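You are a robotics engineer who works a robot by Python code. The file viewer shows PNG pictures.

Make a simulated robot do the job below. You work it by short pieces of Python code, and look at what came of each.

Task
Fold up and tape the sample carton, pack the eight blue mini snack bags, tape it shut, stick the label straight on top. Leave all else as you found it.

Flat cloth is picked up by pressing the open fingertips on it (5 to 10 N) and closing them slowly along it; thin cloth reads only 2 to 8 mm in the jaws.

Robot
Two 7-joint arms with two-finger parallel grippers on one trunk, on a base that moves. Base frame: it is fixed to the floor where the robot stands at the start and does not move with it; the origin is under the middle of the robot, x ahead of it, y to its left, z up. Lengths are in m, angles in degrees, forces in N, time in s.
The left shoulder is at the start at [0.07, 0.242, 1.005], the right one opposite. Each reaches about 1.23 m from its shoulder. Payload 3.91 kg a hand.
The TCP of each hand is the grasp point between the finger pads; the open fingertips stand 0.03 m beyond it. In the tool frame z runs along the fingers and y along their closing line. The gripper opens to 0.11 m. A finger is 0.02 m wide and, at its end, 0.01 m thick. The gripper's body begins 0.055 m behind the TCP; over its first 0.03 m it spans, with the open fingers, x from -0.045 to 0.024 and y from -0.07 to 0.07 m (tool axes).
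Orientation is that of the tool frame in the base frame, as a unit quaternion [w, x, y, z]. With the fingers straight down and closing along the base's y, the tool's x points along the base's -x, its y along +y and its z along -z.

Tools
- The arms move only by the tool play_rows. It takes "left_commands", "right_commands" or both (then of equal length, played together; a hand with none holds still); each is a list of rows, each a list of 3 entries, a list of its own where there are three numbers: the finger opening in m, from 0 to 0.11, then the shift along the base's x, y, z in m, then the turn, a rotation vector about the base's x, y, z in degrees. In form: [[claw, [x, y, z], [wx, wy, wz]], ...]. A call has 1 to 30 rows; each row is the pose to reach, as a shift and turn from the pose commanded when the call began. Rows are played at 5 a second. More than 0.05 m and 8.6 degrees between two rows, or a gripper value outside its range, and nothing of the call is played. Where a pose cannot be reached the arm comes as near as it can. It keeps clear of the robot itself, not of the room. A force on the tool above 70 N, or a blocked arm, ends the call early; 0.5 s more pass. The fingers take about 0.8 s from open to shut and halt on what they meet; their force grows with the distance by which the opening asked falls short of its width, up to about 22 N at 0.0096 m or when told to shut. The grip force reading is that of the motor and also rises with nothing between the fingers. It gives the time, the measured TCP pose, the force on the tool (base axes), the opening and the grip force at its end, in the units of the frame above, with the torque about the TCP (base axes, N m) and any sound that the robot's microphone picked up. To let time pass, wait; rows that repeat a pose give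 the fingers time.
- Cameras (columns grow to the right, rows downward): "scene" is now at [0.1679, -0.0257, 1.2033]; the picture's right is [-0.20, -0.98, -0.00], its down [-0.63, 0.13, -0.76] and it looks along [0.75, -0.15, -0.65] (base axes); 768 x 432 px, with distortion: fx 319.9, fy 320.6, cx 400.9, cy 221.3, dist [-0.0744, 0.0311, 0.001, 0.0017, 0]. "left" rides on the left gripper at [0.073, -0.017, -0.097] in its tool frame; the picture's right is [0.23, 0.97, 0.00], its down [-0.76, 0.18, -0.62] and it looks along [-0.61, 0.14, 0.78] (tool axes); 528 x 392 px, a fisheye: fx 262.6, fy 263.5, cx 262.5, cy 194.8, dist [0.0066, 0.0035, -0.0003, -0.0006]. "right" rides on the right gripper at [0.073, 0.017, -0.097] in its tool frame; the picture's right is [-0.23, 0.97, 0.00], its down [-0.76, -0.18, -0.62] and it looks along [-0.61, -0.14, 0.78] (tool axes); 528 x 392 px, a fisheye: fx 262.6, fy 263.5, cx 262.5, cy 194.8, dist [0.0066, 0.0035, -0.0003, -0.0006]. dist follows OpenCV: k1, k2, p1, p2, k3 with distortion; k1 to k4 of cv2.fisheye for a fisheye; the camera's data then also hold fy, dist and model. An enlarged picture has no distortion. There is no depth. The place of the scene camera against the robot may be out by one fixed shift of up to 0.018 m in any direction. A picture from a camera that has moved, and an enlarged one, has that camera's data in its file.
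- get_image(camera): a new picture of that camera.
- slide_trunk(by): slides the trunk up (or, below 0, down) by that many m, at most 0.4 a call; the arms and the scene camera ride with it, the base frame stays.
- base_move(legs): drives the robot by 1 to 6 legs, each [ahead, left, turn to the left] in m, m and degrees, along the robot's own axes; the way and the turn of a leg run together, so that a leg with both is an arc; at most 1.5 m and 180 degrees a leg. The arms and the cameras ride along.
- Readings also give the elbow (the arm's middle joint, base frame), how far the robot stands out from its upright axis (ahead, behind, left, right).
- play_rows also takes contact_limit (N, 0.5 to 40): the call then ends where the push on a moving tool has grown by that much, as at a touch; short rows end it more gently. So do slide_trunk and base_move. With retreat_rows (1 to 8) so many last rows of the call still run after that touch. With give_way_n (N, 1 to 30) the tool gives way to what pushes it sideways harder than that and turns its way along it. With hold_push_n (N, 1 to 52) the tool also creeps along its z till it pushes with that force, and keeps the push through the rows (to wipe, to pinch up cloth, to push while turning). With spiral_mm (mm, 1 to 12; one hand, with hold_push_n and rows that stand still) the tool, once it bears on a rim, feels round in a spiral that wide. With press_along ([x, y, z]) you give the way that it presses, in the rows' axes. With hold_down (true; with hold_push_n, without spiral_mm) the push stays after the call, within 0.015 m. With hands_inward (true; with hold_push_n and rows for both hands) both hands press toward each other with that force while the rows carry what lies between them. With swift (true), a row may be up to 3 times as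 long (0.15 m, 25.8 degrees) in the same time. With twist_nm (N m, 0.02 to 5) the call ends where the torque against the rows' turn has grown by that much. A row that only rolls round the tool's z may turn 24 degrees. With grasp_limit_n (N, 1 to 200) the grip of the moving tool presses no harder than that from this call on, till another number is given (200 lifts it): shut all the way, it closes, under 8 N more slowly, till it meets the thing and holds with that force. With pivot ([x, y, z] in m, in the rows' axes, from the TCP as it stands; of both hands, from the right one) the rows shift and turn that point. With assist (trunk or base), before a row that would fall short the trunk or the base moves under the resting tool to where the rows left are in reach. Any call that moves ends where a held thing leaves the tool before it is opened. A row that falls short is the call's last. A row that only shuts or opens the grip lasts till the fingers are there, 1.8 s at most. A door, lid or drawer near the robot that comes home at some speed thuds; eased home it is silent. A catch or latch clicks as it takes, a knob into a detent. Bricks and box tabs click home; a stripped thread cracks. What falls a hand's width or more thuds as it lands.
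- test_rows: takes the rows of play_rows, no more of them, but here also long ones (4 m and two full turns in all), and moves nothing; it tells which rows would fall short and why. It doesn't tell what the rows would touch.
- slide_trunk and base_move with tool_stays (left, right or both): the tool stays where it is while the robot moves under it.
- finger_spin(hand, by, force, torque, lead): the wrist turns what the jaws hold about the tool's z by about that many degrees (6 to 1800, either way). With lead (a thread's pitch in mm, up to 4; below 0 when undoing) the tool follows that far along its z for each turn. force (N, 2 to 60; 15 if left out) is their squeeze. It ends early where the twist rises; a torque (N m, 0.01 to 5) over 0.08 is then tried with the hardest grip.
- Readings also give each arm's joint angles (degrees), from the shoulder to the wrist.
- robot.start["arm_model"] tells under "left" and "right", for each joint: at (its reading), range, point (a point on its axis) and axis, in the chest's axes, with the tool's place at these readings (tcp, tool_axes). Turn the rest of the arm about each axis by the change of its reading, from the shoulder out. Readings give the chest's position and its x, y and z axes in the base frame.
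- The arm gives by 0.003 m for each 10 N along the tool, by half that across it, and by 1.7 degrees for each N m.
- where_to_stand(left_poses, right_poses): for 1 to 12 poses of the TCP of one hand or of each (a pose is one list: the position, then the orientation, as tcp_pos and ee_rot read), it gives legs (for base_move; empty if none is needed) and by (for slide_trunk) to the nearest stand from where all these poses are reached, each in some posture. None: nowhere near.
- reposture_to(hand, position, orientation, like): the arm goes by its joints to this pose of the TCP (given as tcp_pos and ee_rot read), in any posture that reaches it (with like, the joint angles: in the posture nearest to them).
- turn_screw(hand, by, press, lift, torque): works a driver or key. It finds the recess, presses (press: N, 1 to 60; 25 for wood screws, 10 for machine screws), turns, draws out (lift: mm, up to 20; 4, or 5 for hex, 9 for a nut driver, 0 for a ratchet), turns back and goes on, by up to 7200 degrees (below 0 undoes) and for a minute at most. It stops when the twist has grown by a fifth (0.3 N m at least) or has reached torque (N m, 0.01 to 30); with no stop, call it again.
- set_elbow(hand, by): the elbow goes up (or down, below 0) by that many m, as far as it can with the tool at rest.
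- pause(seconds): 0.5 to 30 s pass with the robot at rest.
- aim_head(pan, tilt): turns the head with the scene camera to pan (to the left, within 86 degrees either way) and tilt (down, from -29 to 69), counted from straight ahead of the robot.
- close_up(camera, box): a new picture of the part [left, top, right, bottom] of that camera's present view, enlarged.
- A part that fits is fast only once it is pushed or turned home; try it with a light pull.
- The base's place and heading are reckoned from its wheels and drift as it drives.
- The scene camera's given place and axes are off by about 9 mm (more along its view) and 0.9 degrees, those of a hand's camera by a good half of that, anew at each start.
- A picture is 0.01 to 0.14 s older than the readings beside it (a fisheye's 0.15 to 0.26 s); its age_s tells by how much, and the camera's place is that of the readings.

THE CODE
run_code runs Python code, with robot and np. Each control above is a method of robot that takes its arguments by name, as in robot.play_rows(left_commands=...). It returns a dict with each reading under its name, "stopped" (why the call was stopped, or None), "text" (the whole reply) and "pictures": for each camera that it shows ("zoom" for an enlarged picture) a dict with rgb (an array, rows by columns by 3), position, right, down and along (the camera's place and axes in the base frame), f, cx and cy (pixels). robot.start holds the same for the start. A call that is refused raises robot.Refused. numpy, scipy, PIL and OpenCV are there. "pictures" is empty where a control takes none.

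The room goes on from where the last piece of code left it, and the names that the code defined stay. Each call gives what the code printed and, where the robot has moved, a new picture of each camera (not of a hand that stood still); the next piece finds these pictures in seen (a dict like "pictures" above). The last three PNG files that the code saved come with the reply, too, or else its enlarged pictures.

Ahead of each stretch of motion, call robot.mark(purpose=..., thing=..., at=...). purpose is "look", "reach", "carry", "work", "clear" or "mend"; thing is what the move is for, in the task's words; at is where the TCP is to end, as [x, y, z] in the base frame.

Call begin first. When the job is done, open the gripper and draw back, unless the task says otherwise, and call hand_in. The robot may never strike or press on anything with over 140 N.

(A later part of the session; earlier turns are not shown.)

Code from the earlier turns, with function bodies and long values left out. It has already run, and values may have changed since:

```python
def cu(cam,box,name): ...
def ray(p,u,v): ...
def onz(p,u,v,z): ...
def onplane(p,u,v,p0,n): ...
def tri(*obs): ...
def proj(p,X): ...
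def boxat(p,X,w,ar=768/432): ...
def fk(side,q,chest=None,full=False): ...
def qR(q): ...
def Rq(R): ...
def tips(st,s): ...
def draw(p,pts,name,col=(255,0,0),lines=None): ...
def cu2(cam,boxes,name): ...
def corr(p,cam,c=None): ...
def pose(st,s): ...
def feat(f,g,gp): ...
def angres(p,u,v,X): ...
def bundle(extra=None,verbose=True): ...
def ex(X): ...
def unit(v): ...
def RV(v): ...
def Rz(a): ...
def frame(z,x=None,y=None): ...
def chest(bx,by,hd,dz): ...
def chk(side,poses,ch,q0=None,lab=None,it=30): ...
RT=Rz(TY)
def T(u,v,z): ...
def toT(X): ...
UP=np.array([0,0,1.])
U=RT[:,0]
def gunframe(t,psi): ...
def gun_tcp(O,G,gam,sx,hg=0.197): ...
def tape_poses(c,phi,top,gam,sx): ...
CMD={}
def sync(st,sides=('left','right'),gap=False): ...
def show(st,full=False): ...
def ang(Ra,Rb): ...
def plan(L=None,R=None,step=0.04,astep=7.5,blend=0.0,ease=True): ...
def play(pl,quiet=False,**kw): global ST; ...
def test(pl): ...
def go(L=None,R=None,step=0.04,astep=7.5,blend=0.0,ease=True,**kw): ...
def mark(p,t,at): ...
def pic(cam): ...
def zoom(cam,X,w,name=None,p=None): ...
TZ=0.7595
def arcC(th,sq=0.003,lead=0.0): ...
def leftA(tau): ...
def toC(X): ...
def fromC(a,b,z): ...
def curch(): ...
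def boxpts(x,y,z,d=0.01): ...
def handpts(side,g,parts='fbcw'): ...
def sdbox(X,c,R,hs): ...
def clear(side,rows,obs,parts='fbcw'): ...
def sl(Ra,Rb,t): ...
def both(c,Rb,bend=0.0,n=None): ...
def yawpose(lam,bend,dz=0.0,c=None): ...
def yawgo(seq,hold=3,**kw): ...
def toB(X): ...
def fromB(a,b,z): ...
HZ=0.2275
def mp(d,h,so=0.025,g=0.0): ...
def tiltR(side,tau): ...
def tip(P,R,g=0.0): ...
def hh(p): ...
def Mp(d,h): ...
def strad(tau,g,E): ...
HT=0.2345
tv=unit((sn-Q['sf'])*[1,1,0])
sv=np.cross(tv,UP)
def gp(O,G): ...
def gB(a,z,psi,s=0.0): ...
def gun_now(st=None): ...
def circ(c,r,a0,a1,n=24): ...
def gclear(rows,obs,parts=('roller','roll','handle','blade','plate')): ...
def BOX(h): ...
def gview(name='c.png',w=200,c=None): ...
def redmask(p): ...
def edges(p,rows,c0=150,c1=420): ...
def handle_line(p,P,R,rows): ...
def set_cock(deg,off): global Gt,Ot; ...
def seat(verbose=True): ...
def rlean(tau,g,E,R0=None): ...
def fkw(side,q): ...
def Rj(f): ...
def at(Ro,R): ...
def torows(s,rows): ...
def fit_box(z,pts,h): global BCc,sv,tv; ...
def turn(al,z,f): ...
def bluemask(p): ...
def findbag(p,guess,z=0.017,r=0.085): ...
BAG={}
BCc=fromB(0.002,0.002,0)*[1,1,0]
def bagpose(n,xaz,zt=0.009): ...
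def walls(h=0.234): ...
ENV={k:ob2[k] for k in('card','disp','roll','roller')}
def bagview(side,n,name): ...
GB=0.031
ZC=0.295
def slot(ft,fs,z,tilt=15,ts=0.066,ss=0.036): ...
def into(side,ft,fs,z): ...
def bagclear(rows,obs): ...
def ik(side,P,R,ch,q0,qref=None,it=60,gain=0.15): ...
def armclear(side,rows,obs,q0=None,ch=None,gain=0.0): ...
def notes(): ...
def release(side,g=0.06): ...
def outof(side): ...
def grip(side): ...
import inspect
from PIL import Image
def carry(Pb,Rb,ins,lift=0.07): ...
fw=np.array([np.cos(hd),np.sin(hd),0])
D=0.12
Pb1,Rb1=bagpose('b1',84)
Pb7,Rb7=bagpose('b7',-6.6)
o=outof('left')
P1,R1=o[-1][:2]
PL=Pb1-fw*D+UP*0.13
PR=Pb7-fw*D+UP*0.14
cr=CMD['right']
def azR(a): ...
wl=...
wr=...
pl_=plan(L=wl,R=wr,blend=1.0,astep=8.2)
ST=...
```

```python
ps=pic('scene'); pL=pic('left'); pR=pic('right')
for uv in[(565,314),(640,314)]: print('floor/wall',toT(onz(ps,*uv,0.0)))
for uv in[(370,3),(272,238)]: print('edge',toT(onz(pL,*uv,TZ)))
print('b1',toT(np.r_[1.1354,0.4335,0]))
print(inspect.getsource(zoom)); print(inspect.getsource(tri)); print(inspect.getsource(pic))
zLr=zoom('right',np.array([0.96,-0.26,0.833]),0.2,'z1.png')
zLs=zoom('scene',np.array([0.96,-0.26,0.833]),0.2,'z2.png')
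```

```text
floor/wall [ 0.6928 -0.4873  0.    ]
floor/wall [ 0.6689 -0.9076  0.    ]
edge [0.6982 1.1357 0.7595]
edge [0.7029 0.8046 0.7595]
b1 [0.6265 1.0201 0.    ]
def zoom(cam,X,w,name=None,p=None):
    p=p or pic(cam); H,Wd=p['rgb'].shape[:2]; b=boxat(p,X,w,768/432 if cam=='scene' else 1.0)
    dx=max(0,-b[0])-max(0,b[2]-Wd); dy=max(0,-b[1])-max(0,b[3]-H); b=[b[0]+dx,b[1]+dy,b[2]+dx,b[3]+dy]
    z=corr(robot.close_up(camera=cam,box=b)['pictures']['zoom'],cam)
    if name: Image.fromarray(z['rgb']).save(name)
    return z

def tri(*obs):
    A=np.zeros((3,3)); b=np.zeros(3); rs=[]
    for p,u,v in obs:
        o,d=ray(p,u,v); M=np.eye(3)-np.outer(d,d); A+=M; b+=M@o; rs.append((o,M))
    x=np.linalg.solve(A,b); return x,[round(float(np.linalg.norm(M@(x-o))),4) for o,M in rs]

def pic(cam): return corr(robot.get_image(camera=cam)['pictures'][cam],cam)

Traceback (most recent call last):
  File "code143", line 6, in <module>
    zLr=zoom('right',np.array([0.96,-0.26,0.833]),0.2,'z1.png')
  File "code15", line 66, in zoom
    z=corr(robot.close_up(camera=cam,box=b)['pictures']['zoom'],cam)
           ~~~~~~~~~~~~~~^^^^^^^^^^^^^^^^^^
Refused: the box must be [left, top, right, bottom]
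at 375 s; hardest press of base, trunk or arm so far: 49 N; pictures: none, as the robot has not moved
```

```python
def cu(cam,box,name=None):
    z=corr(robot.close_up(camera=cam,box=box)['pictures']['zoom'],cam)
    if name: Image.fromarray(z['rgb']).save(name)
    return z
zLr=cu('right',[30,55,190,215],'z1.png')
zLs=cu('scene',[385,190,495,252],'z2.png')
zC=cu('scene',[255,155,410,265],'z3.png')
```

```text
at 375 s; hardest press of base, trunk or arm so far: 49 N; pictures: z1.png, z2.png, z3.png
```

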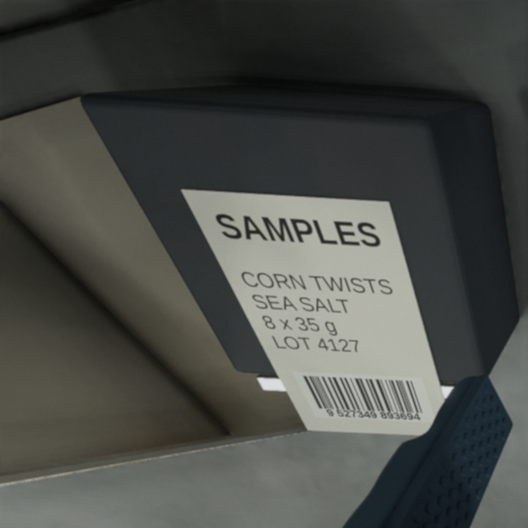

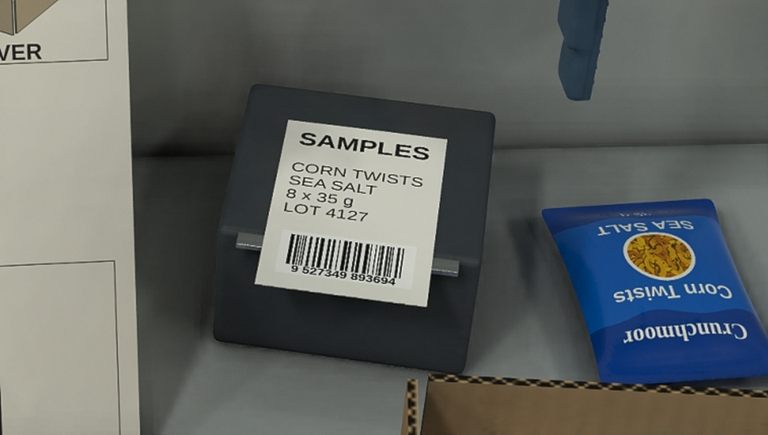

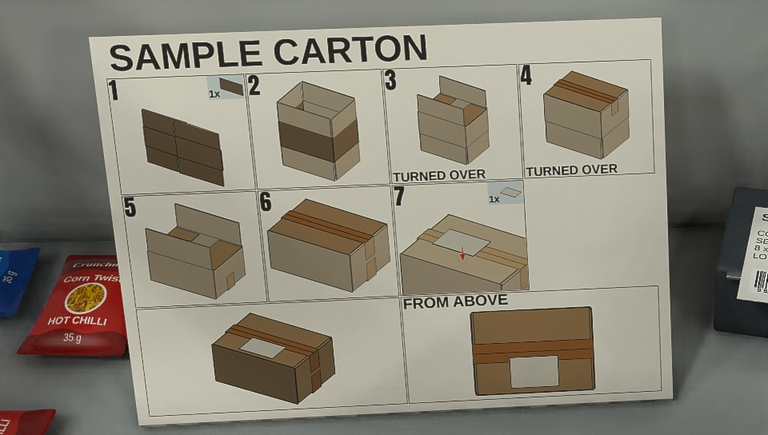

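```python
za=cu('scene',[540,280,660,348],'z1.png')
zb=cu('scene',[60,290,180,358],'z2.png')
zc=cu('left',[250,0,430,180],'z3.png')
```

```text
at 375 s; hardest press of base, trunk or arm so far: 49 N; pictures: z1.png, z2.png, z3.png
```

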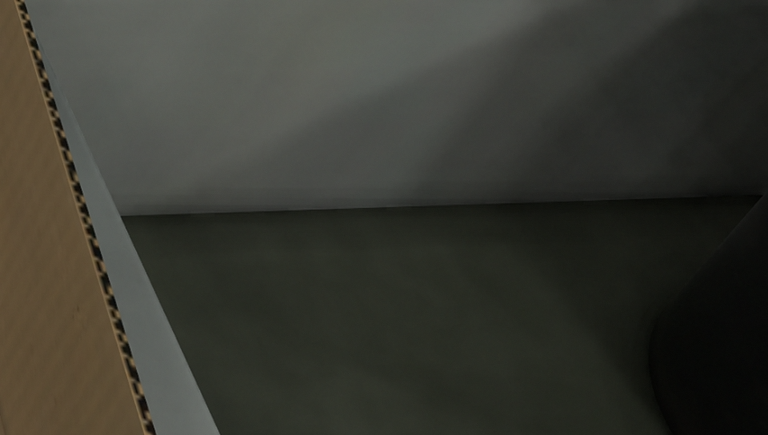

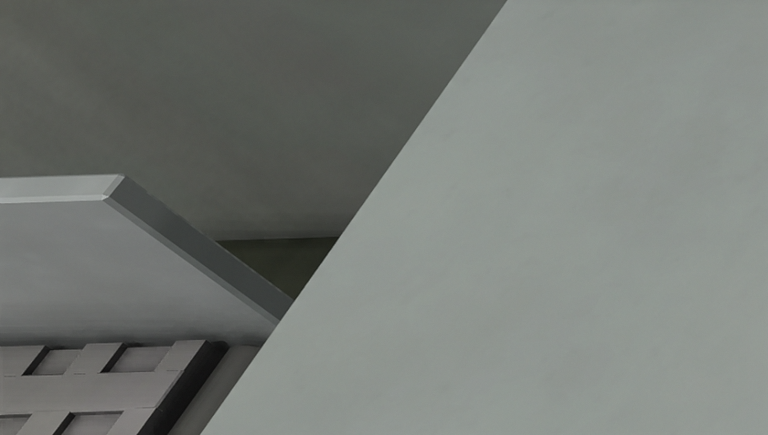

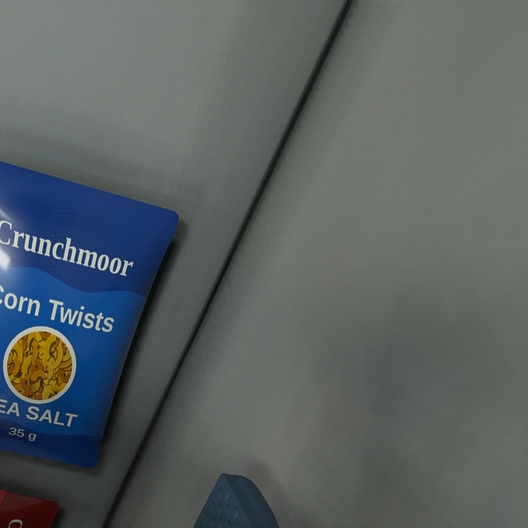

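```python
for uv in[(345,12),(108,524)]: print(toT(onz(zc,*uv,TZ)))
BAG['b1']=(np.array([1.1354,0.4335]),84.4); BAG['b7']=(np.array([0.9489,-0.4222]),-5.9)
Pb1,Rb1=bagpose('b1',84); Pb7,Rb7=bagpose('b7',-6)
Pb1=Pb1-U*0.0035+UP*0.001
Rb1=frame(-UP*np.cos(np.radians(3))+U*np.sin(np.radians(3)),x=Rb1[:,0])
pl_=plan(L=[(Pb1+UP*0.05,Rb1,0.105),(Pb1,Rb1,0.105)],R=[(Pb7+UP*0.05,Rb7,0.105),(Pb7,Rb7,0.105)],step=[0.035,0.025])
WALL={'wall':(T(0.703+0.1,0.6,1.2),RT,[0.1,2,1.2])}
clear('left',pl_['left'],WALL); clear('right',pl_['right'],ENV); armclear('right',pl_['right'],walls()); test(pl_)
```

```text
[0.7006 1.1534 0.7595]
[0.7008 0.9183 0.7595]
left {'wall': (0.0086, 0)}
right {'card': (0.1833, 0), 'disp': (0.0293, 3), 'roll': (0.4831, 5), 'roller': (0.449, 5), 'handle': (0.6071, 5)}
right forearm {'wl': 0.226, 'wr': 0.074, 'wn': 0.243, 'wf': 0.074} q end [  62.   38.  -78.   68.   72.  -77. -151.] elbow [ 0.49 -0.58  1.12] margin [102.  61.  69.  66.  90.  30.  21.] err 0.000
6 rows; every row is in reach
at 375 s; hardest press of base, trunk or arm so far: 49 N; pictures: scene
```

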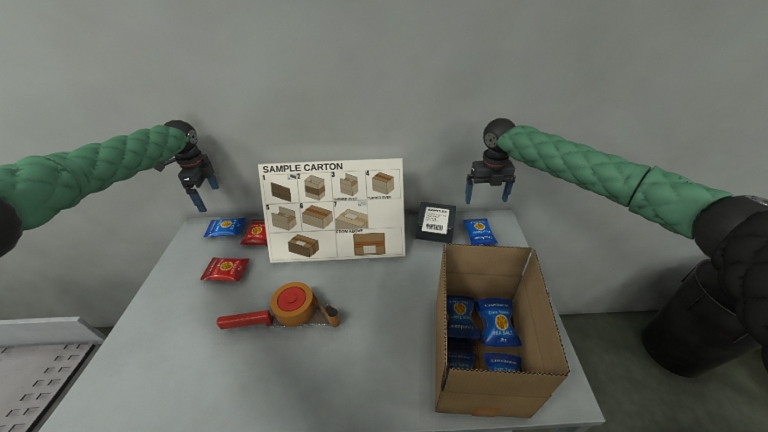

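```python
play(pl_,quiet=True); notes()
if not ST['stopped']:
    play({s:[[CMD[s][0],CMD[s][1],GB]] for s in('left','right')}); notes()
```

```text
[] gaps 0.1053 0.1045 0.0 0.0 t 377.1
L P [1.1308 0.4313 0.7989] T [0.6223 1.0172 0.7989] z [ 0.05 -0.01 -1.  ] x [ 0.1   1.   -0.01] gap 0.0398 gf 2.7 F [0.7, 0.2, 0.9] M [0.01, -0.01, 0.0] q [72, 36, -93, 39, 92, -66, -86] el [0.64 0.47 1.17]
R P [ 0.9466 -0.4226  0.7989] T [0.574  0.145  0.7989] z [-0. -0. -1.] x [ 0.99 -0.1  -0.  ] gap 0.0376 gf 3.2 F [-0.4, -0.5, 0.8] M [0.06, -0.02, 0.0] q [62, 39, -78, 70, 71, -77, -149] el [ 0.48 -0.59  1.12]
t 382.6 stopped None base [0.0807, 0.009, -6.4] chest [0.0937, 0.0074, 1.3185]
  > left joints allow a turn about the tool's z of: [80.0, -260.0]
  > right joints allow a turn about the tool's z of: [360.0, -20.0]
  > hardest press of base, trunk or arm so far: 49 N
  > stops so far: 2, the hardest at 76 N
[] gaps 0.0398 0.0376 2.7 3.2 t 382.6
at 383 s; hardest press of base, trunk or arm so far: 49 N; pictures: scene, right, left
```

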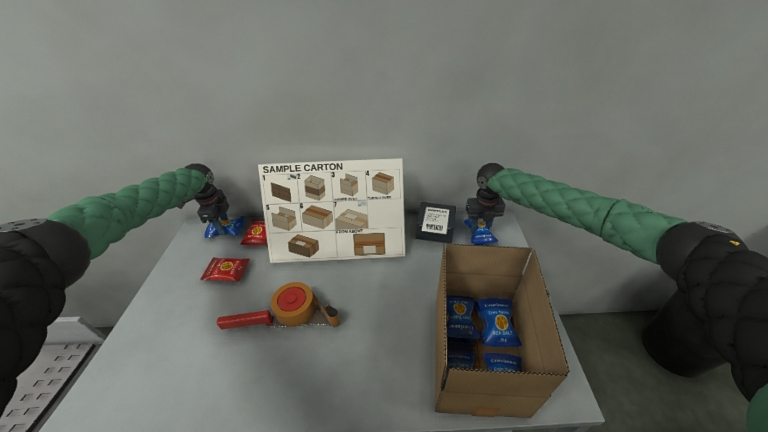

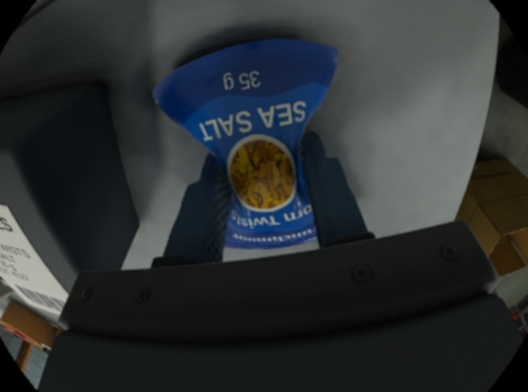

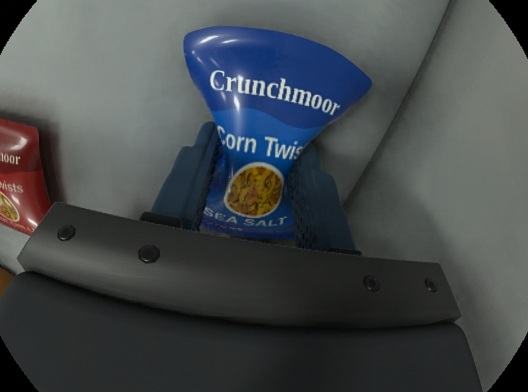

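```python
cl,cr=CMD['left'],CMD['right']
wl=[(cl[0]+UP*0.07-U*0.01,),(cl[0]+UP*0.19-U*0.13,azR(72))]
wr=[(cr[0]+UP*0.08,),(np.array([0.89,-0.40,TZ+ZC]),azR(-12))]
pl_=plan(L=wl,R=wr,blend=0.8)
clear('left',pl_['left'],{**WALL,**ENV}); clear('right',pl_['right'],{**ENV,**walls()}); bagclear(pl_['right'],{**ENV,**walls()})
mark('carry','blue mini snack bags',slot(1,-1,0.105)[0])
play(pl_,quiet=True); notes()
if not ST['stopped'] and min(ST['left_gripper_force'],ST['right_gripper_force'])>1:
    ST=robot.base_move(legs=[[-0.123,0,0]]); sync(ST); show(ST)
    for s in CMD: CMD[s][2]=GB
```

```text
left {'wall': (0.0128, 0), 'card': (0.1381, 5), 'disp': (0.6069, 0), 'roll': (0.2886, 0), 'roller': (0.4228, 4), 'handle': (0.2852, 7)}
right {'card': (0.1869, 3), 'disp': (0.0465, 0), 'roll': (0.4849, 0), 'roller': (0.4509, 0), 'handle': (0.609, 0), 'wl': (0.2061, 5), 'wr': (0.2065, 5), 'wn': (0.4641, 7), 'wf': (0.1928, 5)}
bag {'card': 0.208, 'disp': 0.052, 'roll': 0.497, 'roller': 0.454, 'handle': 0.617, 'wl': 0.18, 'wr': 0.161, 'wn': 0.435, 'wf': 0.152}
[] gaps 0.0319 0.0327 2.1 2.8 t 386.2
L P [0.8784 0.4673 0.9904] T [0.3674 1.0133 0.9904] z [ 0.  0. -1.] x [0.3  0.95 0.  ] gap 0.0319 gf 2.4 F [0.3, 0.2, -0.5] M [0.0, 0.01, -0.02] q [84, 58, -96, 79, 89, -78, -81] el [0.41 0.66 1.28]
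R P [ 0.7658 -0.3855  1.0535] T [0.3896 0.1533 1.0535] z [-0. -0. -1.] x [ 0.98 -0.21 -0.  ] gap 0.0327 gf 2.6 F [0.1, 0.2, -0.6] M [0.02, 0.0, 0.0] q [73, 48, -72, 92, 78, -95, -132] el [ 0.33 -0.64  1.22]
t 388.4 stopped None base [-0.0444, 0.0249, -6.2] chest [-0.033, 0.0223, 1.3198]
  > hardest press of base, trunk or arm so far: 49 N
  > stops so far: 2, the hardest at 76 N
at 389 s; hardest press of base, trunk or arm so far: 49 N; pictures: scene, right, left
```

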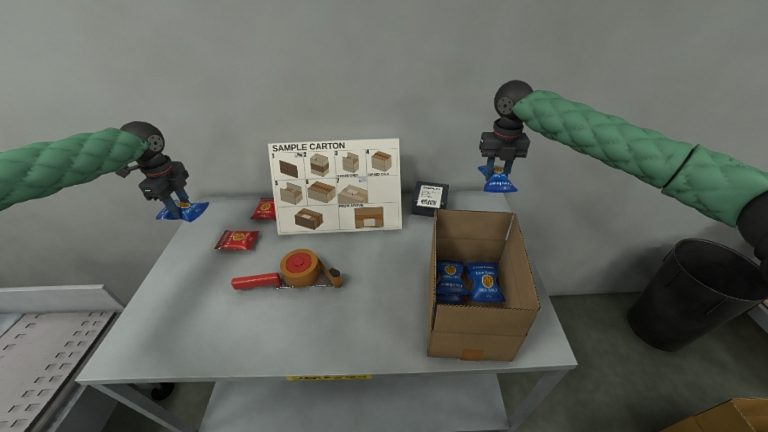

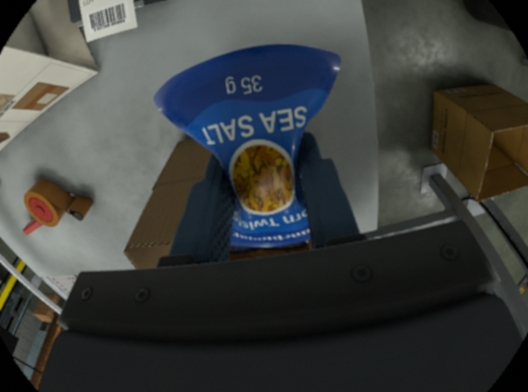

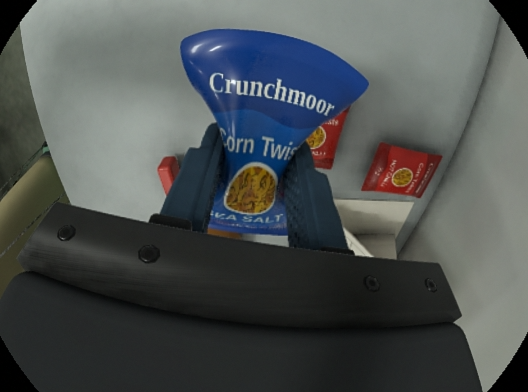

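```python
z=cu('scene',[380,200,600,324])
cs=[fromB(.142,.1,.234),fromB(.142,-.1,.234),fromB(-.142,-.1,.234),fromB(-.142,.1,.234)]
draw(z,cs,'z1.png')
print([np.round(proj(z,c)) for c in cs])
```

```text
[array([184., 352.]), array([548., 382.]), array([462.,  45.]), array([191.,  28.])]
at 390 s; hardest press of base, trunk or arm so far: 49 N; pictures: z1.png
```

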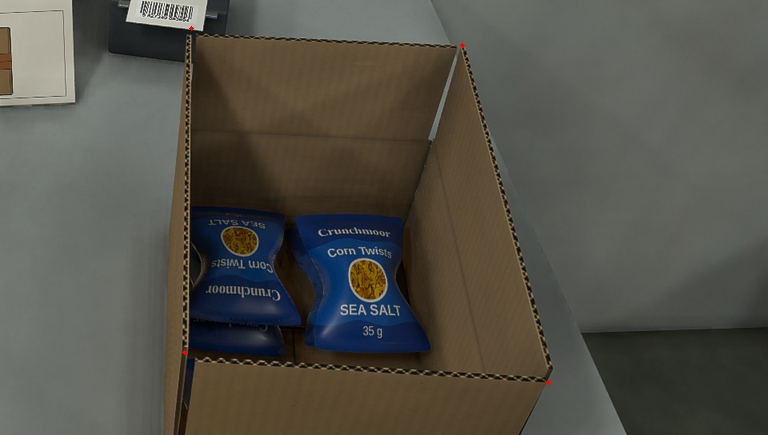

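```python
cl,cr=CMD['left'],CMD['right']
for z in (0.105,0.115):
    ins=into('right',1,-1,z)
    PW=fromB(0.0,0.40,ZC)
    wl=[(cl[0]+(PW-cl[0])*0.5,azR(45)),(cl[0]+(PW-cl[0])*0.8,azR(28)),(PW,azR(18))]
    pl_=plan(L=wl,R=ins,blend=1.0); print(z,len(pl_['left']))
    clear('right',pl_['right'],walls()); bagclear(pl_['right'],walls()); armclear('right',pl_['right'],walls()); hh(pl_)
clear('left',pl_['left'],ENV); test(pl_)
```

```text
0.105 14
right {'wl': (0.036, 11), 'wr': (0.0086, 13), 'wn': (0.029, 13), 'wf': (0.0302, 2)}
bag {'wl': 0.063, 'wr': 0.009, 'wn': 0.012, 'wf': 0.02}
right forearm {'wl': 0.054, 'wr': 0.022, 'wn': 0.038, 'wf': 0.166} q end [ 57.  53. -86. 123.  59. -97. -98.] elbow [ 0.26 -0.66  1.13] margin [98. 71. 61. 14. 85. 18. 41.] err 0.000
hand-hand 0.251 13
0.115 14
right {'wl': (0.0367, 11), 'wr': (0.0086, 13), 'wn': (0.029, 13), 'wf': (0.0303, 2)}
bag {'wl': 0.063, 'wr': 0.009, 'wn': 0.012, 'wf': 0.02}
right forearm {'wl': 0.06, 'wr': 0.031, 'wn': 0.046, 'wf': 0.169} q end [ 58.  53. -85. 123.  60. -98. -98.] elbow [ 0.26 -0.66  1.14] margin [98. 71. 62. 14. 85. 17. 41.] err 0.000
hand-hand 0.25 13
left {'card': (0.2168, 1), 'disp': (0.4154, 13), 'roll': (0.1774, 7), 'roller': (0.1996, 11), 'handle': (0.1797, 4)}
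14 rows; every row is in reach
at 390 s; hardest press of base, trunk or arm so far: 49 N; pictures: scene
```

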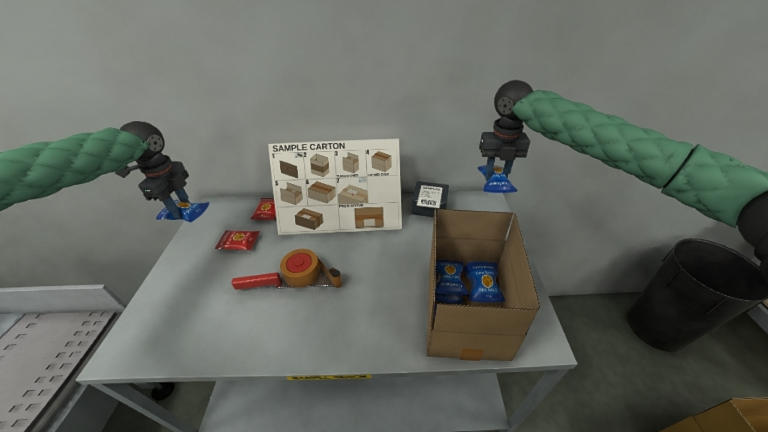

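```python
ins=into('right',1,-1,0.108)
pl_=plan(L=wl,R=ins,blend=1.0)
mark('carry','blue mini snack bag',ins[-1][0])
play(pl_); notes()
```

```text
L P [0.6711 0.1219 1.0513] T [0.2167 0.6397 1.0513] z [ 0.  0. -1.] x [0.95 0.31 0.  ] gap 0.0319 gf 2.7 F [-0.2, 0.5, 0.4] M [0.01, 0.01, -0.01] q [89, 48, -96, 114, 85, -84, -89] el [0.48 0.58 1.3 ]
R P [ 0.482  -0.2794  0.8673] T [0.0927 0.2137 0.8673] z [-0.08 -0.25 -0.97] x [ 0.96 -0.29  0.  ] gap 0.0320 gf 3.0 F [0.1, -0.2, -1.0] M [0.0, 0.05, 0.01] q [58, 53, -86, 124, 60, -98, -97] el [ 0.25 -0.67  1.13]
t 394.3 stopped None base [-0.044, 0.0249, -6.2] chest [-0.0328, 0.0215, 1.3191]
  > left joints allow a turn about the tool's z of: [80.0, -260.0]
  > right joints allow a turn about the tool's z of: [280.0, -80.0]
  > hardest press of base, trunk or arm so far: 49 N
  > stops so far: 2, the hardest at 76 N
[] gaps 0.0319 0.032 2.7 3.0 t 394.3
at 395 s; hardest press of base, trunk or arm so far: 49 N; pictures: scene, right, left
```

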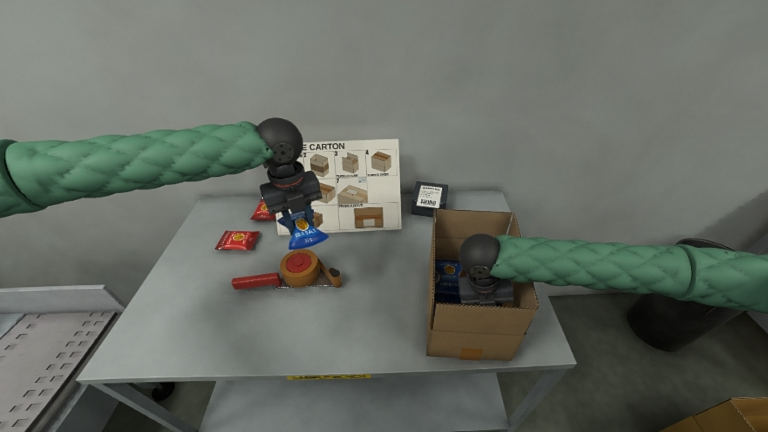

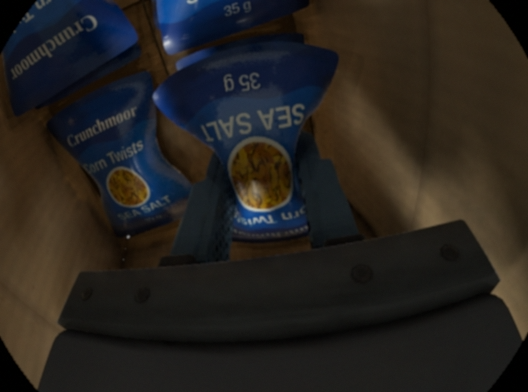

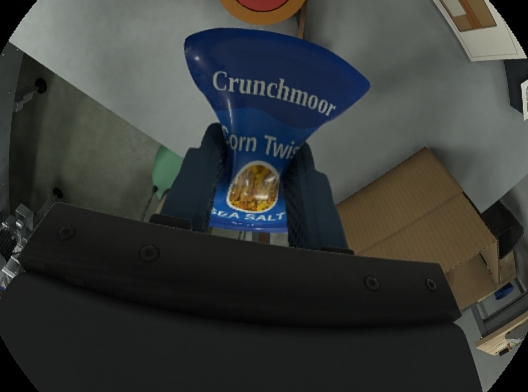

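```python
mark('clear','blue mini snack bag',CMD['right'][0])
release('right')
print(HT,HZ)
for uv in[(195,133),(425,140)]: print('far crease',toB(onplane(z,*uv,fromB(-.139,0,0),tv)) if False else '')
```

```text
[] gaps 0.0319 0.06 2.3 0.1 t 395.9
0.2345 0.2275
far crease 
far crease
at 396 s; hardest press of base, trunk or arm so far: 49 N; pictures: scene, right
```

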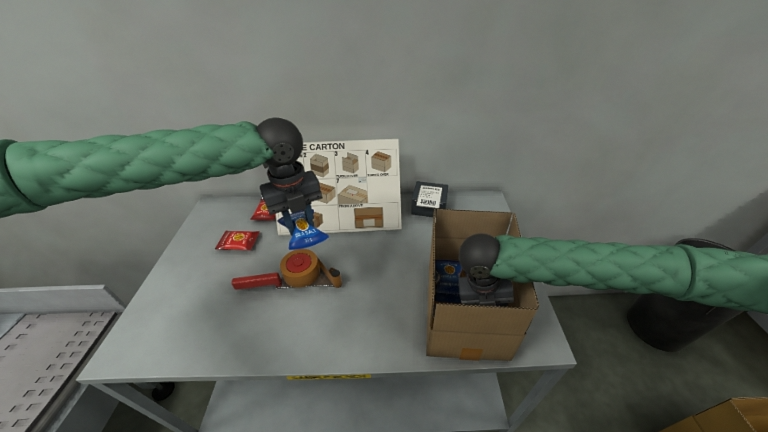

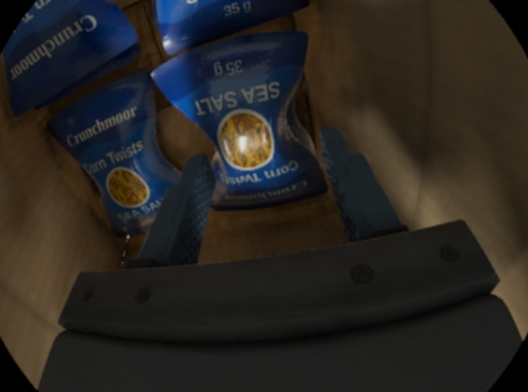

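```python
za=cu('scene',[400,280,560,370]); 
draw(za,[fromB(.143,s,h) for s in(.102,-.102) for h in(0,.133,.234)],'z1.png')
zb=cu('left',[320,130,510,320]); 
draw(zb,[fromB(t,.102,h) for t in(.143,-.143) for h in(0,.133,.234)],'z2.png')
```

```text
at 398 s; hardest press of base, trunk or arm so far: 49 N; pictures: z1.png, z2.png
```

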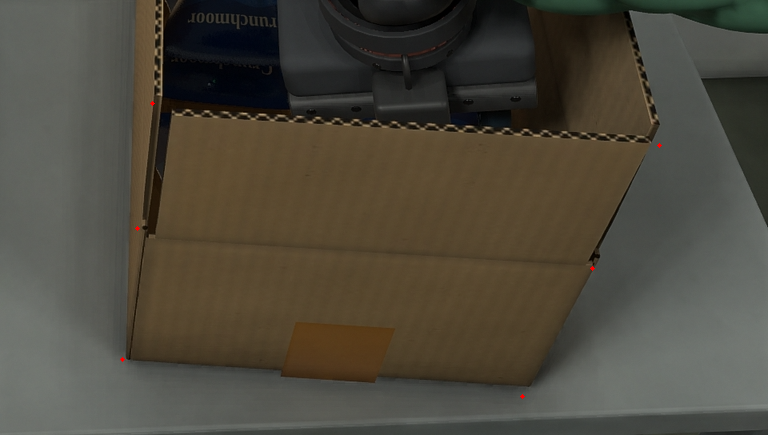

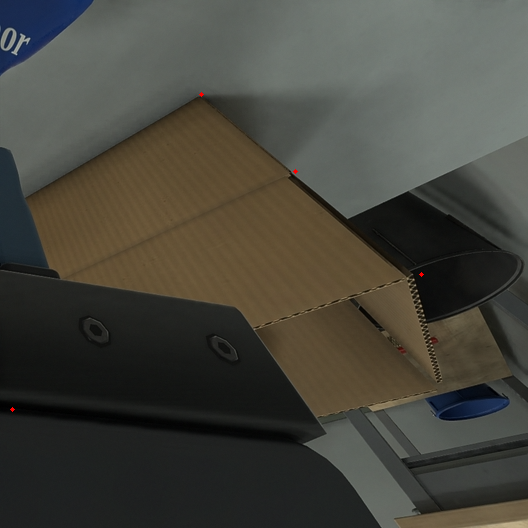

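```python
for t0 in(0.143,0.140):
    print(t0,[np.round(toB(onplane(za,*uv,fromB(t0,0,0),tv)),4).tolist() for uv in[(130,359),(530,385),(147,235),(592,264),(173,118),(647,141),(281,376),(376,382),(295,322),(395,328)]])
for s0 in(0.102,0.099):
    print(s0,[np.round(toB(onplane(zb,*uv,fromB(0,s0,0),sv)),4).tolist() for uv in[(199,97),(289,175),(70,277),(404,278),(258,327)]])
print([np.round(toB(onplane(z,*uv,fromB(-.138,0,0),tv)),4).tolist() for uv in[(195,133),(425,140),(195,35),(455,47)]])
```

```text
0.143 [[0.143, 0.0978, 0.0008], [0.143, -0.1026, 0.0134], [0.143, 0.0972, 0.1277], [0.143, -0.1011, 0.1365], [0.143, 0.0926, 0.2246], [0.143, -0.0968, 0.236], [0.143, 0.0197, -0.0025], [0.143, -0.0282, 0.0008], [0.143, 0.0203, 0.0571], [0.143, -0.0274, 0.0602]]
0.14 [[0.14, 0.0975, -0.0057], [0.14, -0.1046, 0.007], [0.14, 0.0969, 0.1223], [0.14, -0.103, 0.1312], [0.14, 0.0923, 0.2201], [0.14, -0.0987, 0.2316], [0.14, 0.0188, -0.009], [0.14, -0.0295, -0.0057], [0.14, 0.0194, 0.051], [0.14, -0.0287, 0.0542]]
0.102 [[-0.1402, 0.102, 0.0023], [-0.1384, 0.102, 0.134], [0.0528, 0.102, 0.1348], [-0.1358, 0.102, 0.2331], [-0.056, 0.102, 0.2334]]
0.099 [[-0.141, 0.099, -0.001], [-0.1392, 0.099, 0.1318], [0.0537, 0.099, 0.1326], [-0.1365, 0.099, 0.2318], [-0.056, 0.099, 0.2321]]
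Traceback (most recent call last):
  File "code154", line 5, in <module>
    print([np.round(toB(onplane(z,*uv,fromB(-.138,0,0),tv)),4).tolist() for uv in[(195,133),(425,140),(195,35),(455,47)]])
                        ~~~~~~~^^^^^^^^^^^^^^^^^^^^^^^^^^^
  File "code4", line 22, in onplane
    o,d=ray(p,u,v); n=np.array(n,float); return o+d*((np.array(p0)-o)@n)/(d@n)
        ~~~^^^^^^^
  File "code4", line 5, in ray
    fx=p['f']; fy=p.get('fy',fx); K=np.array([[fx,0,p['cx']],[0,fy,p['cy']],[0,0,1.]])
       ~^^^^^
TypeError: 'float' object is not subscriptable
at 398 s; hardest press of base, trunk or arm so far: 49 N; pictures: none, as the robot has not moved
```

```python
BCc=BCc+tv*0.002; tv=unit(tv-0.02*sv); sv=np.cross(tv,UP); HZ=0.1315; HT=0.1385
def lean(d,tau,x):   # tool top leaning toward horizontal direction d
    return frame(-UP*np.cos(np.radians(tau))-np.array(d)*np.sin(np.radians(tau)),x=x)
Rf=lean(-tv,30,-tv); SR=-0.015
o=outof('right'); cl=CMD['left']
ins=into('left',1,1,0.102)
wr=o+[(fromB(-0.07,-0.015,ZC+0.005),lean(-tv,12,-tv),0.03),tip(fromB(-0.165,SR,0.262),lean(-tv,24,-tv)),tip(fromB(-0.166,SR,0.235),Rf),tip(fromB(-0.163,SR,HZ+0.08),Rf)]
wl=[(cl[0]-sv*0.02,azR(12)),(cl[0]-sv*0.09+tv*0.02,azR(5)),(fromB(0.055,0.19,ZC),azR(-6))]+ins
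pl_=plan(L=wl,R=wr,blend=0.8); print(len(pl_['left']))
for s in('left','right'):
    clear(s,pl_[s],walls()); armclear(s,pl_[s],walls())
bagclear(pl_['left'],walls()); hh(pl_); test(pl_)
```

```text
19
left {'wl': (0.0086, 18), 'wr': (0.0353, 16), 'wn': (0.029, 18), 'wf': (0.1047, 16)}
left forearm {'wl': 0.036, 'wr': 0.052, 'wn': 0.043, 'wf': 0.165} q end [  80.    4. -110.  100.   76.  -86.  -89.] elbow [0.58 0.21 1.21] margin [82. 27. 37. 26. 78. 29. 79.] err 0.000
right {'wl': (0.0325, 1), 'wr': (0.0132, 0), 'wn': (0.0296, 0), 'wf': (0.0103, 18)}
right forearm {'wl': 0.067, 'wr': 0.042, 'wn': 0.055, 'wf': 0.122} q end [  69.   40.  -74.   81.   98. -109. -128.] elbow [ 0.37 -0.59  1.18] margin [99. 63. 62. 14. 66.  5. 44.] err 0.000
bag {'wl': 0.009, 'wr': 0.064, 'wn': 0.012, 'wf': 0.131}
hand-hand 0.074 10
19 rows; every row is in reach
at 398 s; hardest press of base, trunk or arm so far: 49 N; pictures: scene
```

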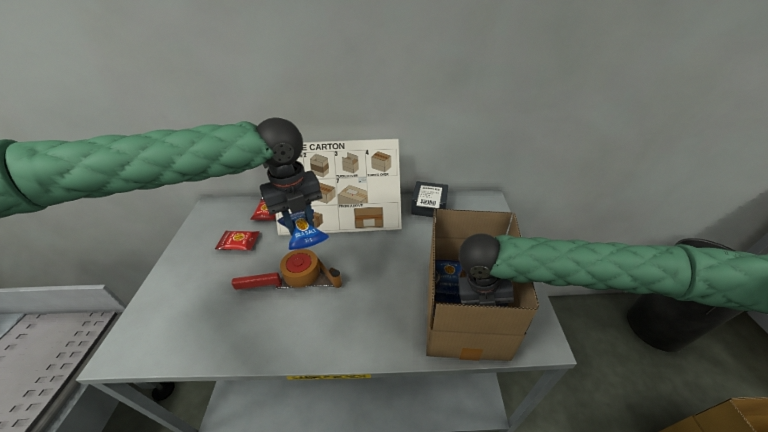

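```python
import copy
def sim(L=None,R=None,obs=None,**kw):
    pl=plan(L=L,R=R,**kw)
    for s in pl:
        QS[s]=armclear(s,pl[s],obs or {},q0=QS[s]); 
        if obs: clear(s,pl[s],obs,'bcw')
        CMD[s]=list(pl[s][-1])
    n=len(next(iter(pl.values()))); hh({s:pl.get(s,[CMD[s]]*n) for s in('left','right')}); print('rows',n); return pl
SL=0.05; Re=frame(-UP,x=sv)
def nearf(phi,r=0.087,s=SL):   # open left hand: inner tip edge of its near finger on an arc about the near hinge
    a=np.radians(phi); d=r*np.sin(a)-0.003*np.cos(a); h=r*np.cos(a)+0.003*np.sin(a)
    return (fromB(0.141-d-0.055,s,HZ+h+0.03),Re,0.11)
def farf(d,h): return tip(fromB(-0.143+d,SR,HZ+h),Rf)
LP=[(-.011,.089),(.0135,.081),(.0315,.067),(.045,.051),(.056,.034),(.063,.019),(.067,.0095)]
Rrt=lean(-sv,30,-tv); Rlt=lean(sv,30,sv)
def rightf(d,h,t=-0.095): return tip(fromB(t,-0.102+d,HZ+h),Rrt)
def leftf(d,h,t=0.04): return tip(fromB(t,0.102-d,HZ+h),Rlt)
C0=copy.deepcopy(CMD); QS={s:np.array(ST[s+'_joint angles']) for s in CMD}
W_=walls(); LW={k:W_[k] for k in('wl','wr')}
try:
    print('== in'); sim(L=wl,R=wr,blend=0.8)
    print('== left to near flap'); o=outof('left')
    Pn=nearf(0)[0]+tv*0.012
    sim(L=[o[0],(fromB(0.07,0.015,ZC),azR(0),0.08),(np.r_[Pn[:2],TZ+ZC-0.005],azR(55),0.11),(Pn+UP*0.03,Re,0.11),(Pn,Re,0.11)],obs=W_,blend=0.6)
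    print('== ends'); 
    sim(L=[nearf(a) for a in(0,15,30,45,62,78,90)],R=[farf(*x) for x in[(-.008,.072),(.015,.064),(.035,.045),(.046,.02),(.048,.003),(.047,-.008),(.047,-.008)]],obs=LW,step=0.02)
    print('== right flap'); 
    sim(R=[tip(fromB(-0.125,-0.02,HZ+0.06),Rf),tip(fromB(-0.125,-0.06,HZ+0.125),lean(unit(-tv-sv),22,-tv)),rightf(-0.022,0.12),rightf(-0.02,0.092)],obs=LW,blend=0.6)
    sim(R=[rightf(*x) for x in LP],obs={'wl':W_['wl']},step=0.02)
    print('== left flap')
    c=CMD['left']
    sim(L=[(c[0]+UP*0.07+tv*0.01,Re,0.09),tip(fromB(0.03,0.075,HZ+0.125),lean(sv,10,sv),0.05),leftf(-0.022,0.12),leftf(-0.02,0.092)],obs={'wl':W_['wl']},blend=0.6)
    sim(L=[leftf(*x) for x in LP],step=0.02)
finally:
    CMD.update(C0)
```

```text
== in
left forearm {} q end [  80.    4. -110.  100.   76.  -86.  -89.] elbow [0.58 0.21 1.21] margin [82. 27. 37. 26. 78. 29. 79.] err 0.000
right forearm {} q end [  69.   40.  -74.   81.   98. -109. -128.] elbow [ 0.37 -0.59  1.18] margin [99. 63. 62. 14. 66.  5. 44.] err 0.000
hand-hand 0.074 10
rows 19
== left to near flap
left forearm {'wl': 0.053, 'wr': 0.064, 'wn': 0.056, 'wf': 0.171} q end [ 81.  15. -96. 115.  79. -87.   2.] elbow [0.59 0.3  1.24] margin [84. 28. 38. 28. 79. 27. 83.] err 0.000
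left {'wl': (0.0123, 0), 'wr': (0.032, 1), 'wn': (0.0295, 0), 'wf': (0.1045, 1)}
hand-hand 0.12 0
rows 17
== ends
left forearm {'wl': 0.079, 'wr': 0.144} q end [ 78.  12. -99. 100.  76. -81. -10.] elbow [0.58 0.28 1.2 ] margin [ 89.  35.  48.  30.  84.  29. 162.] err 0.000
left {'wl': (0.0085, 9), 'wr': (0.103, 9)}
right forearm {'wl': 0.105, 'wr': 0.042} q end [  62.   43.  -76.   89.   95. -102. -125.] elbow [ 0.34 -0.61  1.14] margin [101.  64.  71.  54.  66.   7.  45.] err 0.000
right {'wl': (0.043, 6), 'wr': (0.013, 8)}
hand-hand 0.027 9
rows 10
== right flap
right forearm {'wl': 0.118, 'wr': 0.057} q end [  53.   69.  -61.  109.   98.  -67. -138.] elbow [ 0.14 -0.73  1.2 ] margin [104.  66.  71.  35.  65.  10.  34.] err 0.000
right {'wl': (0.0442, 0), 'wr': (0.0118, 0)}
hand-hand 0.036 0
rows 10
right forearm {'wl': 0.215} q end [  50.   60.  -65.  107.   89.  -62. -133.] elbow [ 0.19 -0.7   1.14] margin [116.  79.  82.  35.  67.  48.  34.] err 0.000
right {'wl': (0.1159, 7)}
hand-hand 0.022 7
rows 8
== left flap
left forearm {'wl': 0.097} q end [ 71.  33. -85. 116.  83. -63. -19.] elbow [0.53 0.47 1.17] margin [ 89.  36.  49.  27.  80.  31. 153.] err 0.000
left {'wl': (0.0244, 0)}
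hand-hand 0.022 0
rows 8
left forearm {} q end [ 67.  24. -90. 109.  74. -60. -16.] elbow [0.54 0.39 1.12] margin [ 99.  47.  57.  28.  82.  52. 153.] err 0.000
hand-hand 0.06 7
rows 8
at 398 s; hardest press of base, trunk or arm so far: 49 N; pictures: none, as the robot has not moved
```

```python
mark('carry','blue mini snack bag',ins[-1][0])
play(pl_); notes()
```

```text
L P [ 0.4997 -0.2093  0.8602] T [0.0992 0.2857 0.8602] z [ 0.07  0.25 -0.97] x [ 0.96 -0.27  0.  ] gap 0.0319 gf 2.3 F [-1.0, -0.2, -0.8] M [0.01, 0.0, -0.03] q [80, 5, -110, 102, 75, -87, -88] el [0.58 0.21 1.21]
R P [ 0.7202 -0.3254  0.9956] T [0.3352 0.2056 0.9956] z [-0.48  0.14 -0.86] x [ 0.83 -0.23 -0.5 ] gap 0.0082 gf 0.0 F [0.6, 0.2, 1.1] M [-0.02, 0.02, -0.01] q [76, 42, -84, 84, 103, -104, -127] el [ 0.37 -0.6   1.22]
t 403.5 stopped None base [-0.044, 0.0249, -6.2] chest [-0.0304, 0.017, 1.3166]
  > left joints allow a turn about the tool's z of: [80.0, -270.0]
  > right joints allow a turn about the tool's z of: [320.0, -40.0]
  > hardest press of base, trunk or arm so far: 49 N
  > stops so far: 2, the hardest at 76 N
[] gaps 0.0319 0.0082 2.3 0.0 t 403.5
at 404 s; hardest press of base, trunk or arm so far: 49 N; pictures: scene, right, left
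```

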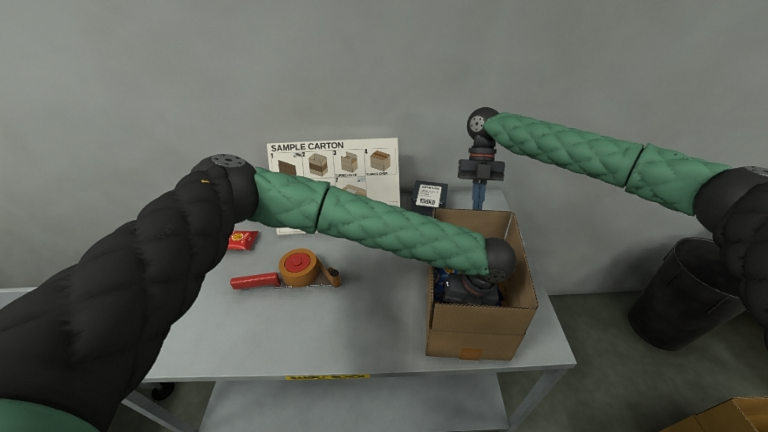

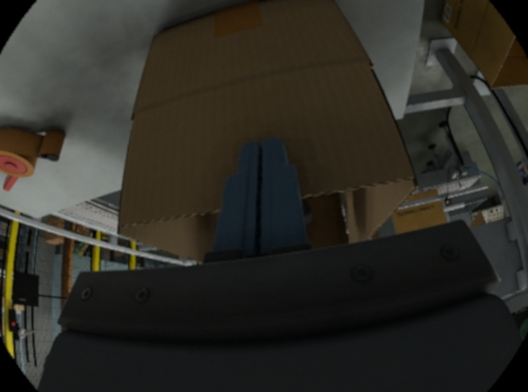

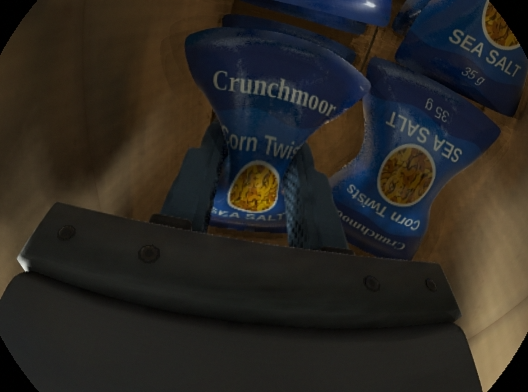

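```python
mark('clear','blue mini snack bag',CMD['left'][0])
release('left')
o=outof('left'); Pn=nearf(0)[0]+tv*0.012
pl_=plan(L=[o[0],(fromB(0.07,0.015,ZC-0.01),azR(0),0.08),(np.r_[Pn[:2],TZ+ZC-0.005],azR(55),0.11),(Pn+UP*0.03,Re,0.11),(Pn,Re,0.11)],blend=0.6,astep=8.2)
clear('left',pl_['left'],walls())
mark('reach','carton end flaps',Pn)
play(pl_,grasp_limit_n=200); notes()
```

```text
[] gaps 0.0598 0.0 0.1 0.0 t 405.0
left {'wl': (0.0123, 0), 'wr': (0.032, 1), 'wn': (0.012, 15), 'wf': (0.1045, 1)}
L P [ 0.4698 -0.1854  1.0055] T [0.066  0.3047 1.0055] z [ 0.  0. -1.] x [0.27 0.96 0.  ] gap 0.1092 gf 0.1 F [0.1, 0.4, 1.2] M [-0.02, 0.0, 0.01] q [81, 15, -95, 117, 78, -88, 3] el [0.58 0.3  1.23]
R P [ 0.7205 -0.3251  0.9959] T [0.3354 0.2059 0.9959] z [-0.48  0.14 -0.86] x [ 0.83 -0.23 -0.5 ] gap 0.0000 gf 0.1 F [-0.5, 0.7, 0.0] M [-0.01, -0.01, -0.01] q [76, 42, -84, 84, 103, -104, -127] el [ 0.37 -0.61  1.22]
t 409.0 stopped None base [-0.044, 0.0249, -6.2] chest [-0.0312, 0.0164, 1.3194]
  > left joints allow a turn about the tool's z of: [170.0, -180.0]
  > hardest press of base, trunk or arm so far: 49 N
  > stops so far: 2, the hardest at 76 N
[] gaps 0.1092 0.0 0.1 0.1 t 409.0
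at 409 s; hardest press of base, trunk or arm so far: 49 N; pictures: scene, left
```

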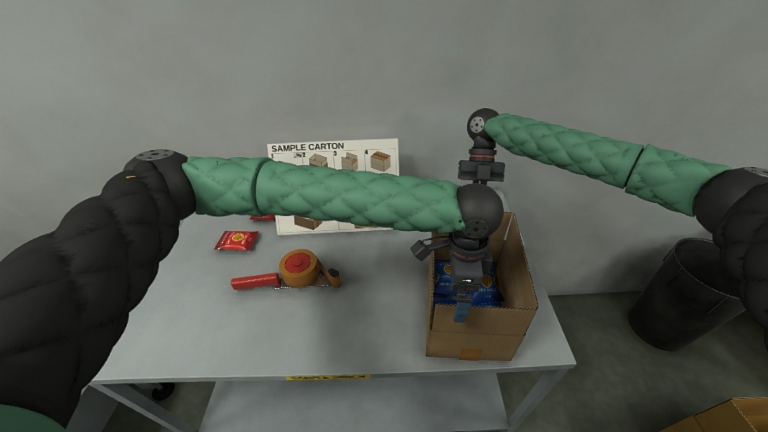

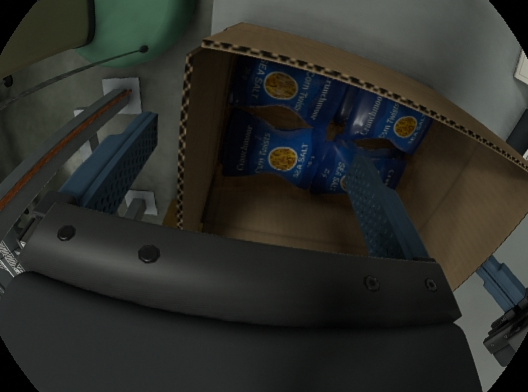

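```python
pL=pic('left')
rim=[fromB(.141,.1,.233),fromB(.141,-.1,.233),fromB(-.141,-.1,.233),fromB(-.141,.1,.233)]
ln=[(rim[i]+(rim[(i+1)%4]-rim[i])*k/8,rim[i]+(rim[(i+1)%4]-rim[i])*(k+1)/8) for i in range(4) for k in range(8)]
draw(pL,[],'z1.png',lines=ln)
zs=cu('scene',[380,215,560,335]); P_,R_,_=pose(ST,'left')
cb=[P_+R_@[x,-0.017+y,z_] for x in(.05,.10) for y in(-.022,.022) for z_ in(-.13,-.078)]
draw(zs,cb,'z2.png')
```

```text
at 409 s; hardest press of base, trunk or arm so far: 49 N; pictures: z1.png, z2.png
```

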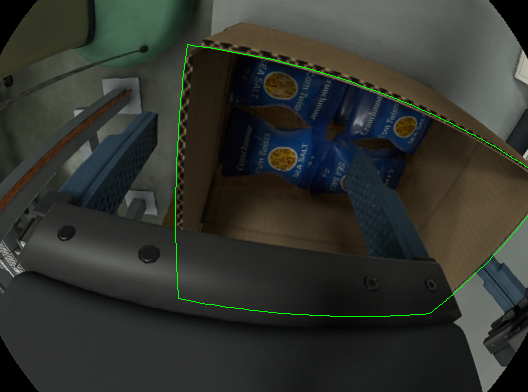

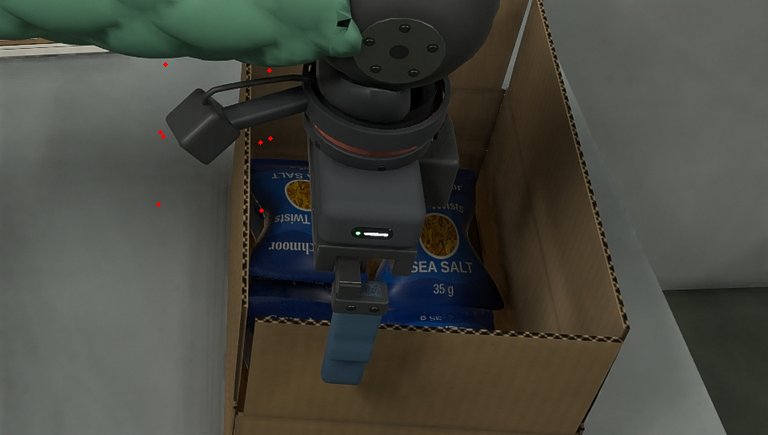

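```python
pl_=plan(L=[nearf(a) for a in(0,15,30,45,62,78,90)],R=[farf(*x) for x in[(-.008,.072),(.015,.064),(.035,.045),(.046,.02),(.048,.003),(.047,-.006),(.047,-.006)]],step=0.016)
print(len(pl_['left'])); test(pl_)
mark('work','carton end flaps',pl_['left'][-1][0])
play(pl_,grasp_limit_n=200); notes()
Mb=lambda: np.array([tv,sv,UP])
print(Mb()@ST['left_wrist_force'],Mb()@ST['right_wrist_force'])
```

```text
12
12 rows; every row is in reach
L P [ 0.5682 -0.2138  0.9246] T [0.1676 0.292  0.9246] z [-0.01  0.   -1.  ] x [0.27 0.96 0.  ] gap 0.1090 gf 0.1 F [1.9, 1.4, 2.0] M [0.05, 0.13, -0.08] q [77, 13, -97, 102, 75, -83, -9] el [0.58 0.29 1.2 ]
R P [ 0.657  -0.3073  0.9109] T [0.2699 0.2136 0.9109] z [-0.48  0.14 -0.86] x [ 0.83 -0.23 -0.5 ] gap 0.0002 gf 0.7 F [-1.2, -0.8, 4.6] M [-0.01, 0.02, -0.02] q [69, 45, -85, 91, 100, -97, -124] el [ 0.34 -0.62  1.18]
t 411.9 stopped None base [-0.044, 0.0249, -6.2] chest [-0.0318, 0.0175, 1.3211]
  > left joints allow a turn about the tool's z of: [160.0, -200.0]
  > right joints allow a turn about the tool's z of: [300.0, -40.0]
  > hardest press of base, trunk or arm so far: 49 N
  > stops so far: 2, the hardest at 76 N
[] gaps 0.109 0.0002 0.1 0.7 t 411.9
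[-1.4506  1.8616  2.    ] [ 0.939  -1.0947  4.6   ]
at 412 s; hardest press of base, trunk or arm so far: 49 N; pictures: scene, right, left
```

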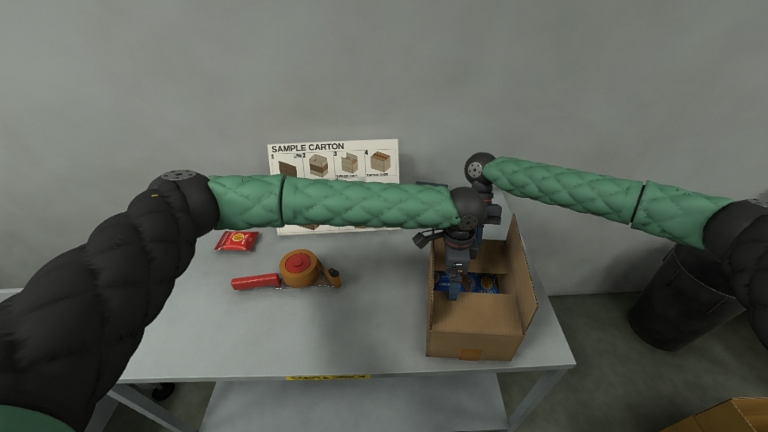

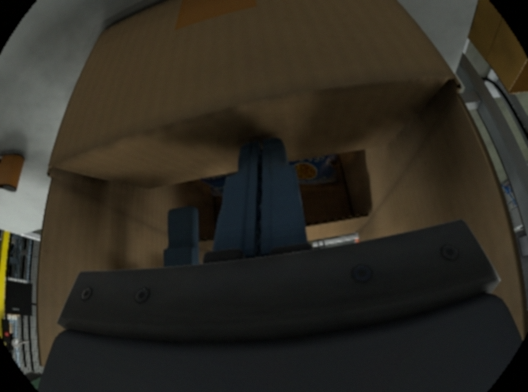

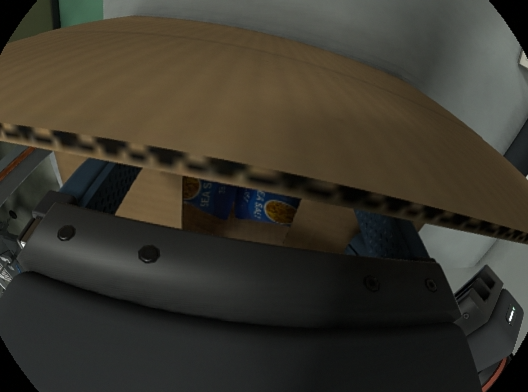

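```python
wr=[tip(fromB(-0.122,-0.02,HZ+0.06),Rf),tip(fromB(-0.125,-0.06,HZ+0.127),lean(unit(-tv-sv),22,-tv)),rightf(-0.024,0.122),rightf(-0.021,0.092)]
pl_=plan(R=wr,blend=0.6)
mark('reach','carton right long flap',pl_['right'][-1][0])
play(pl_,quiet=True); notes(); print(Mb()@ST['left_wrist_force'],Mb()@ST['right_wrist_force'])
```

```text
[] gaps 0.109 0.0003 0.1 0.0 t 414.9
[0.0508 0.9206 3.2   ] [0.7129 0.3191 0.2   ]
at 415 s; hardest press of base, trunk or arm so far: 49 N; pictures: scene, right
```

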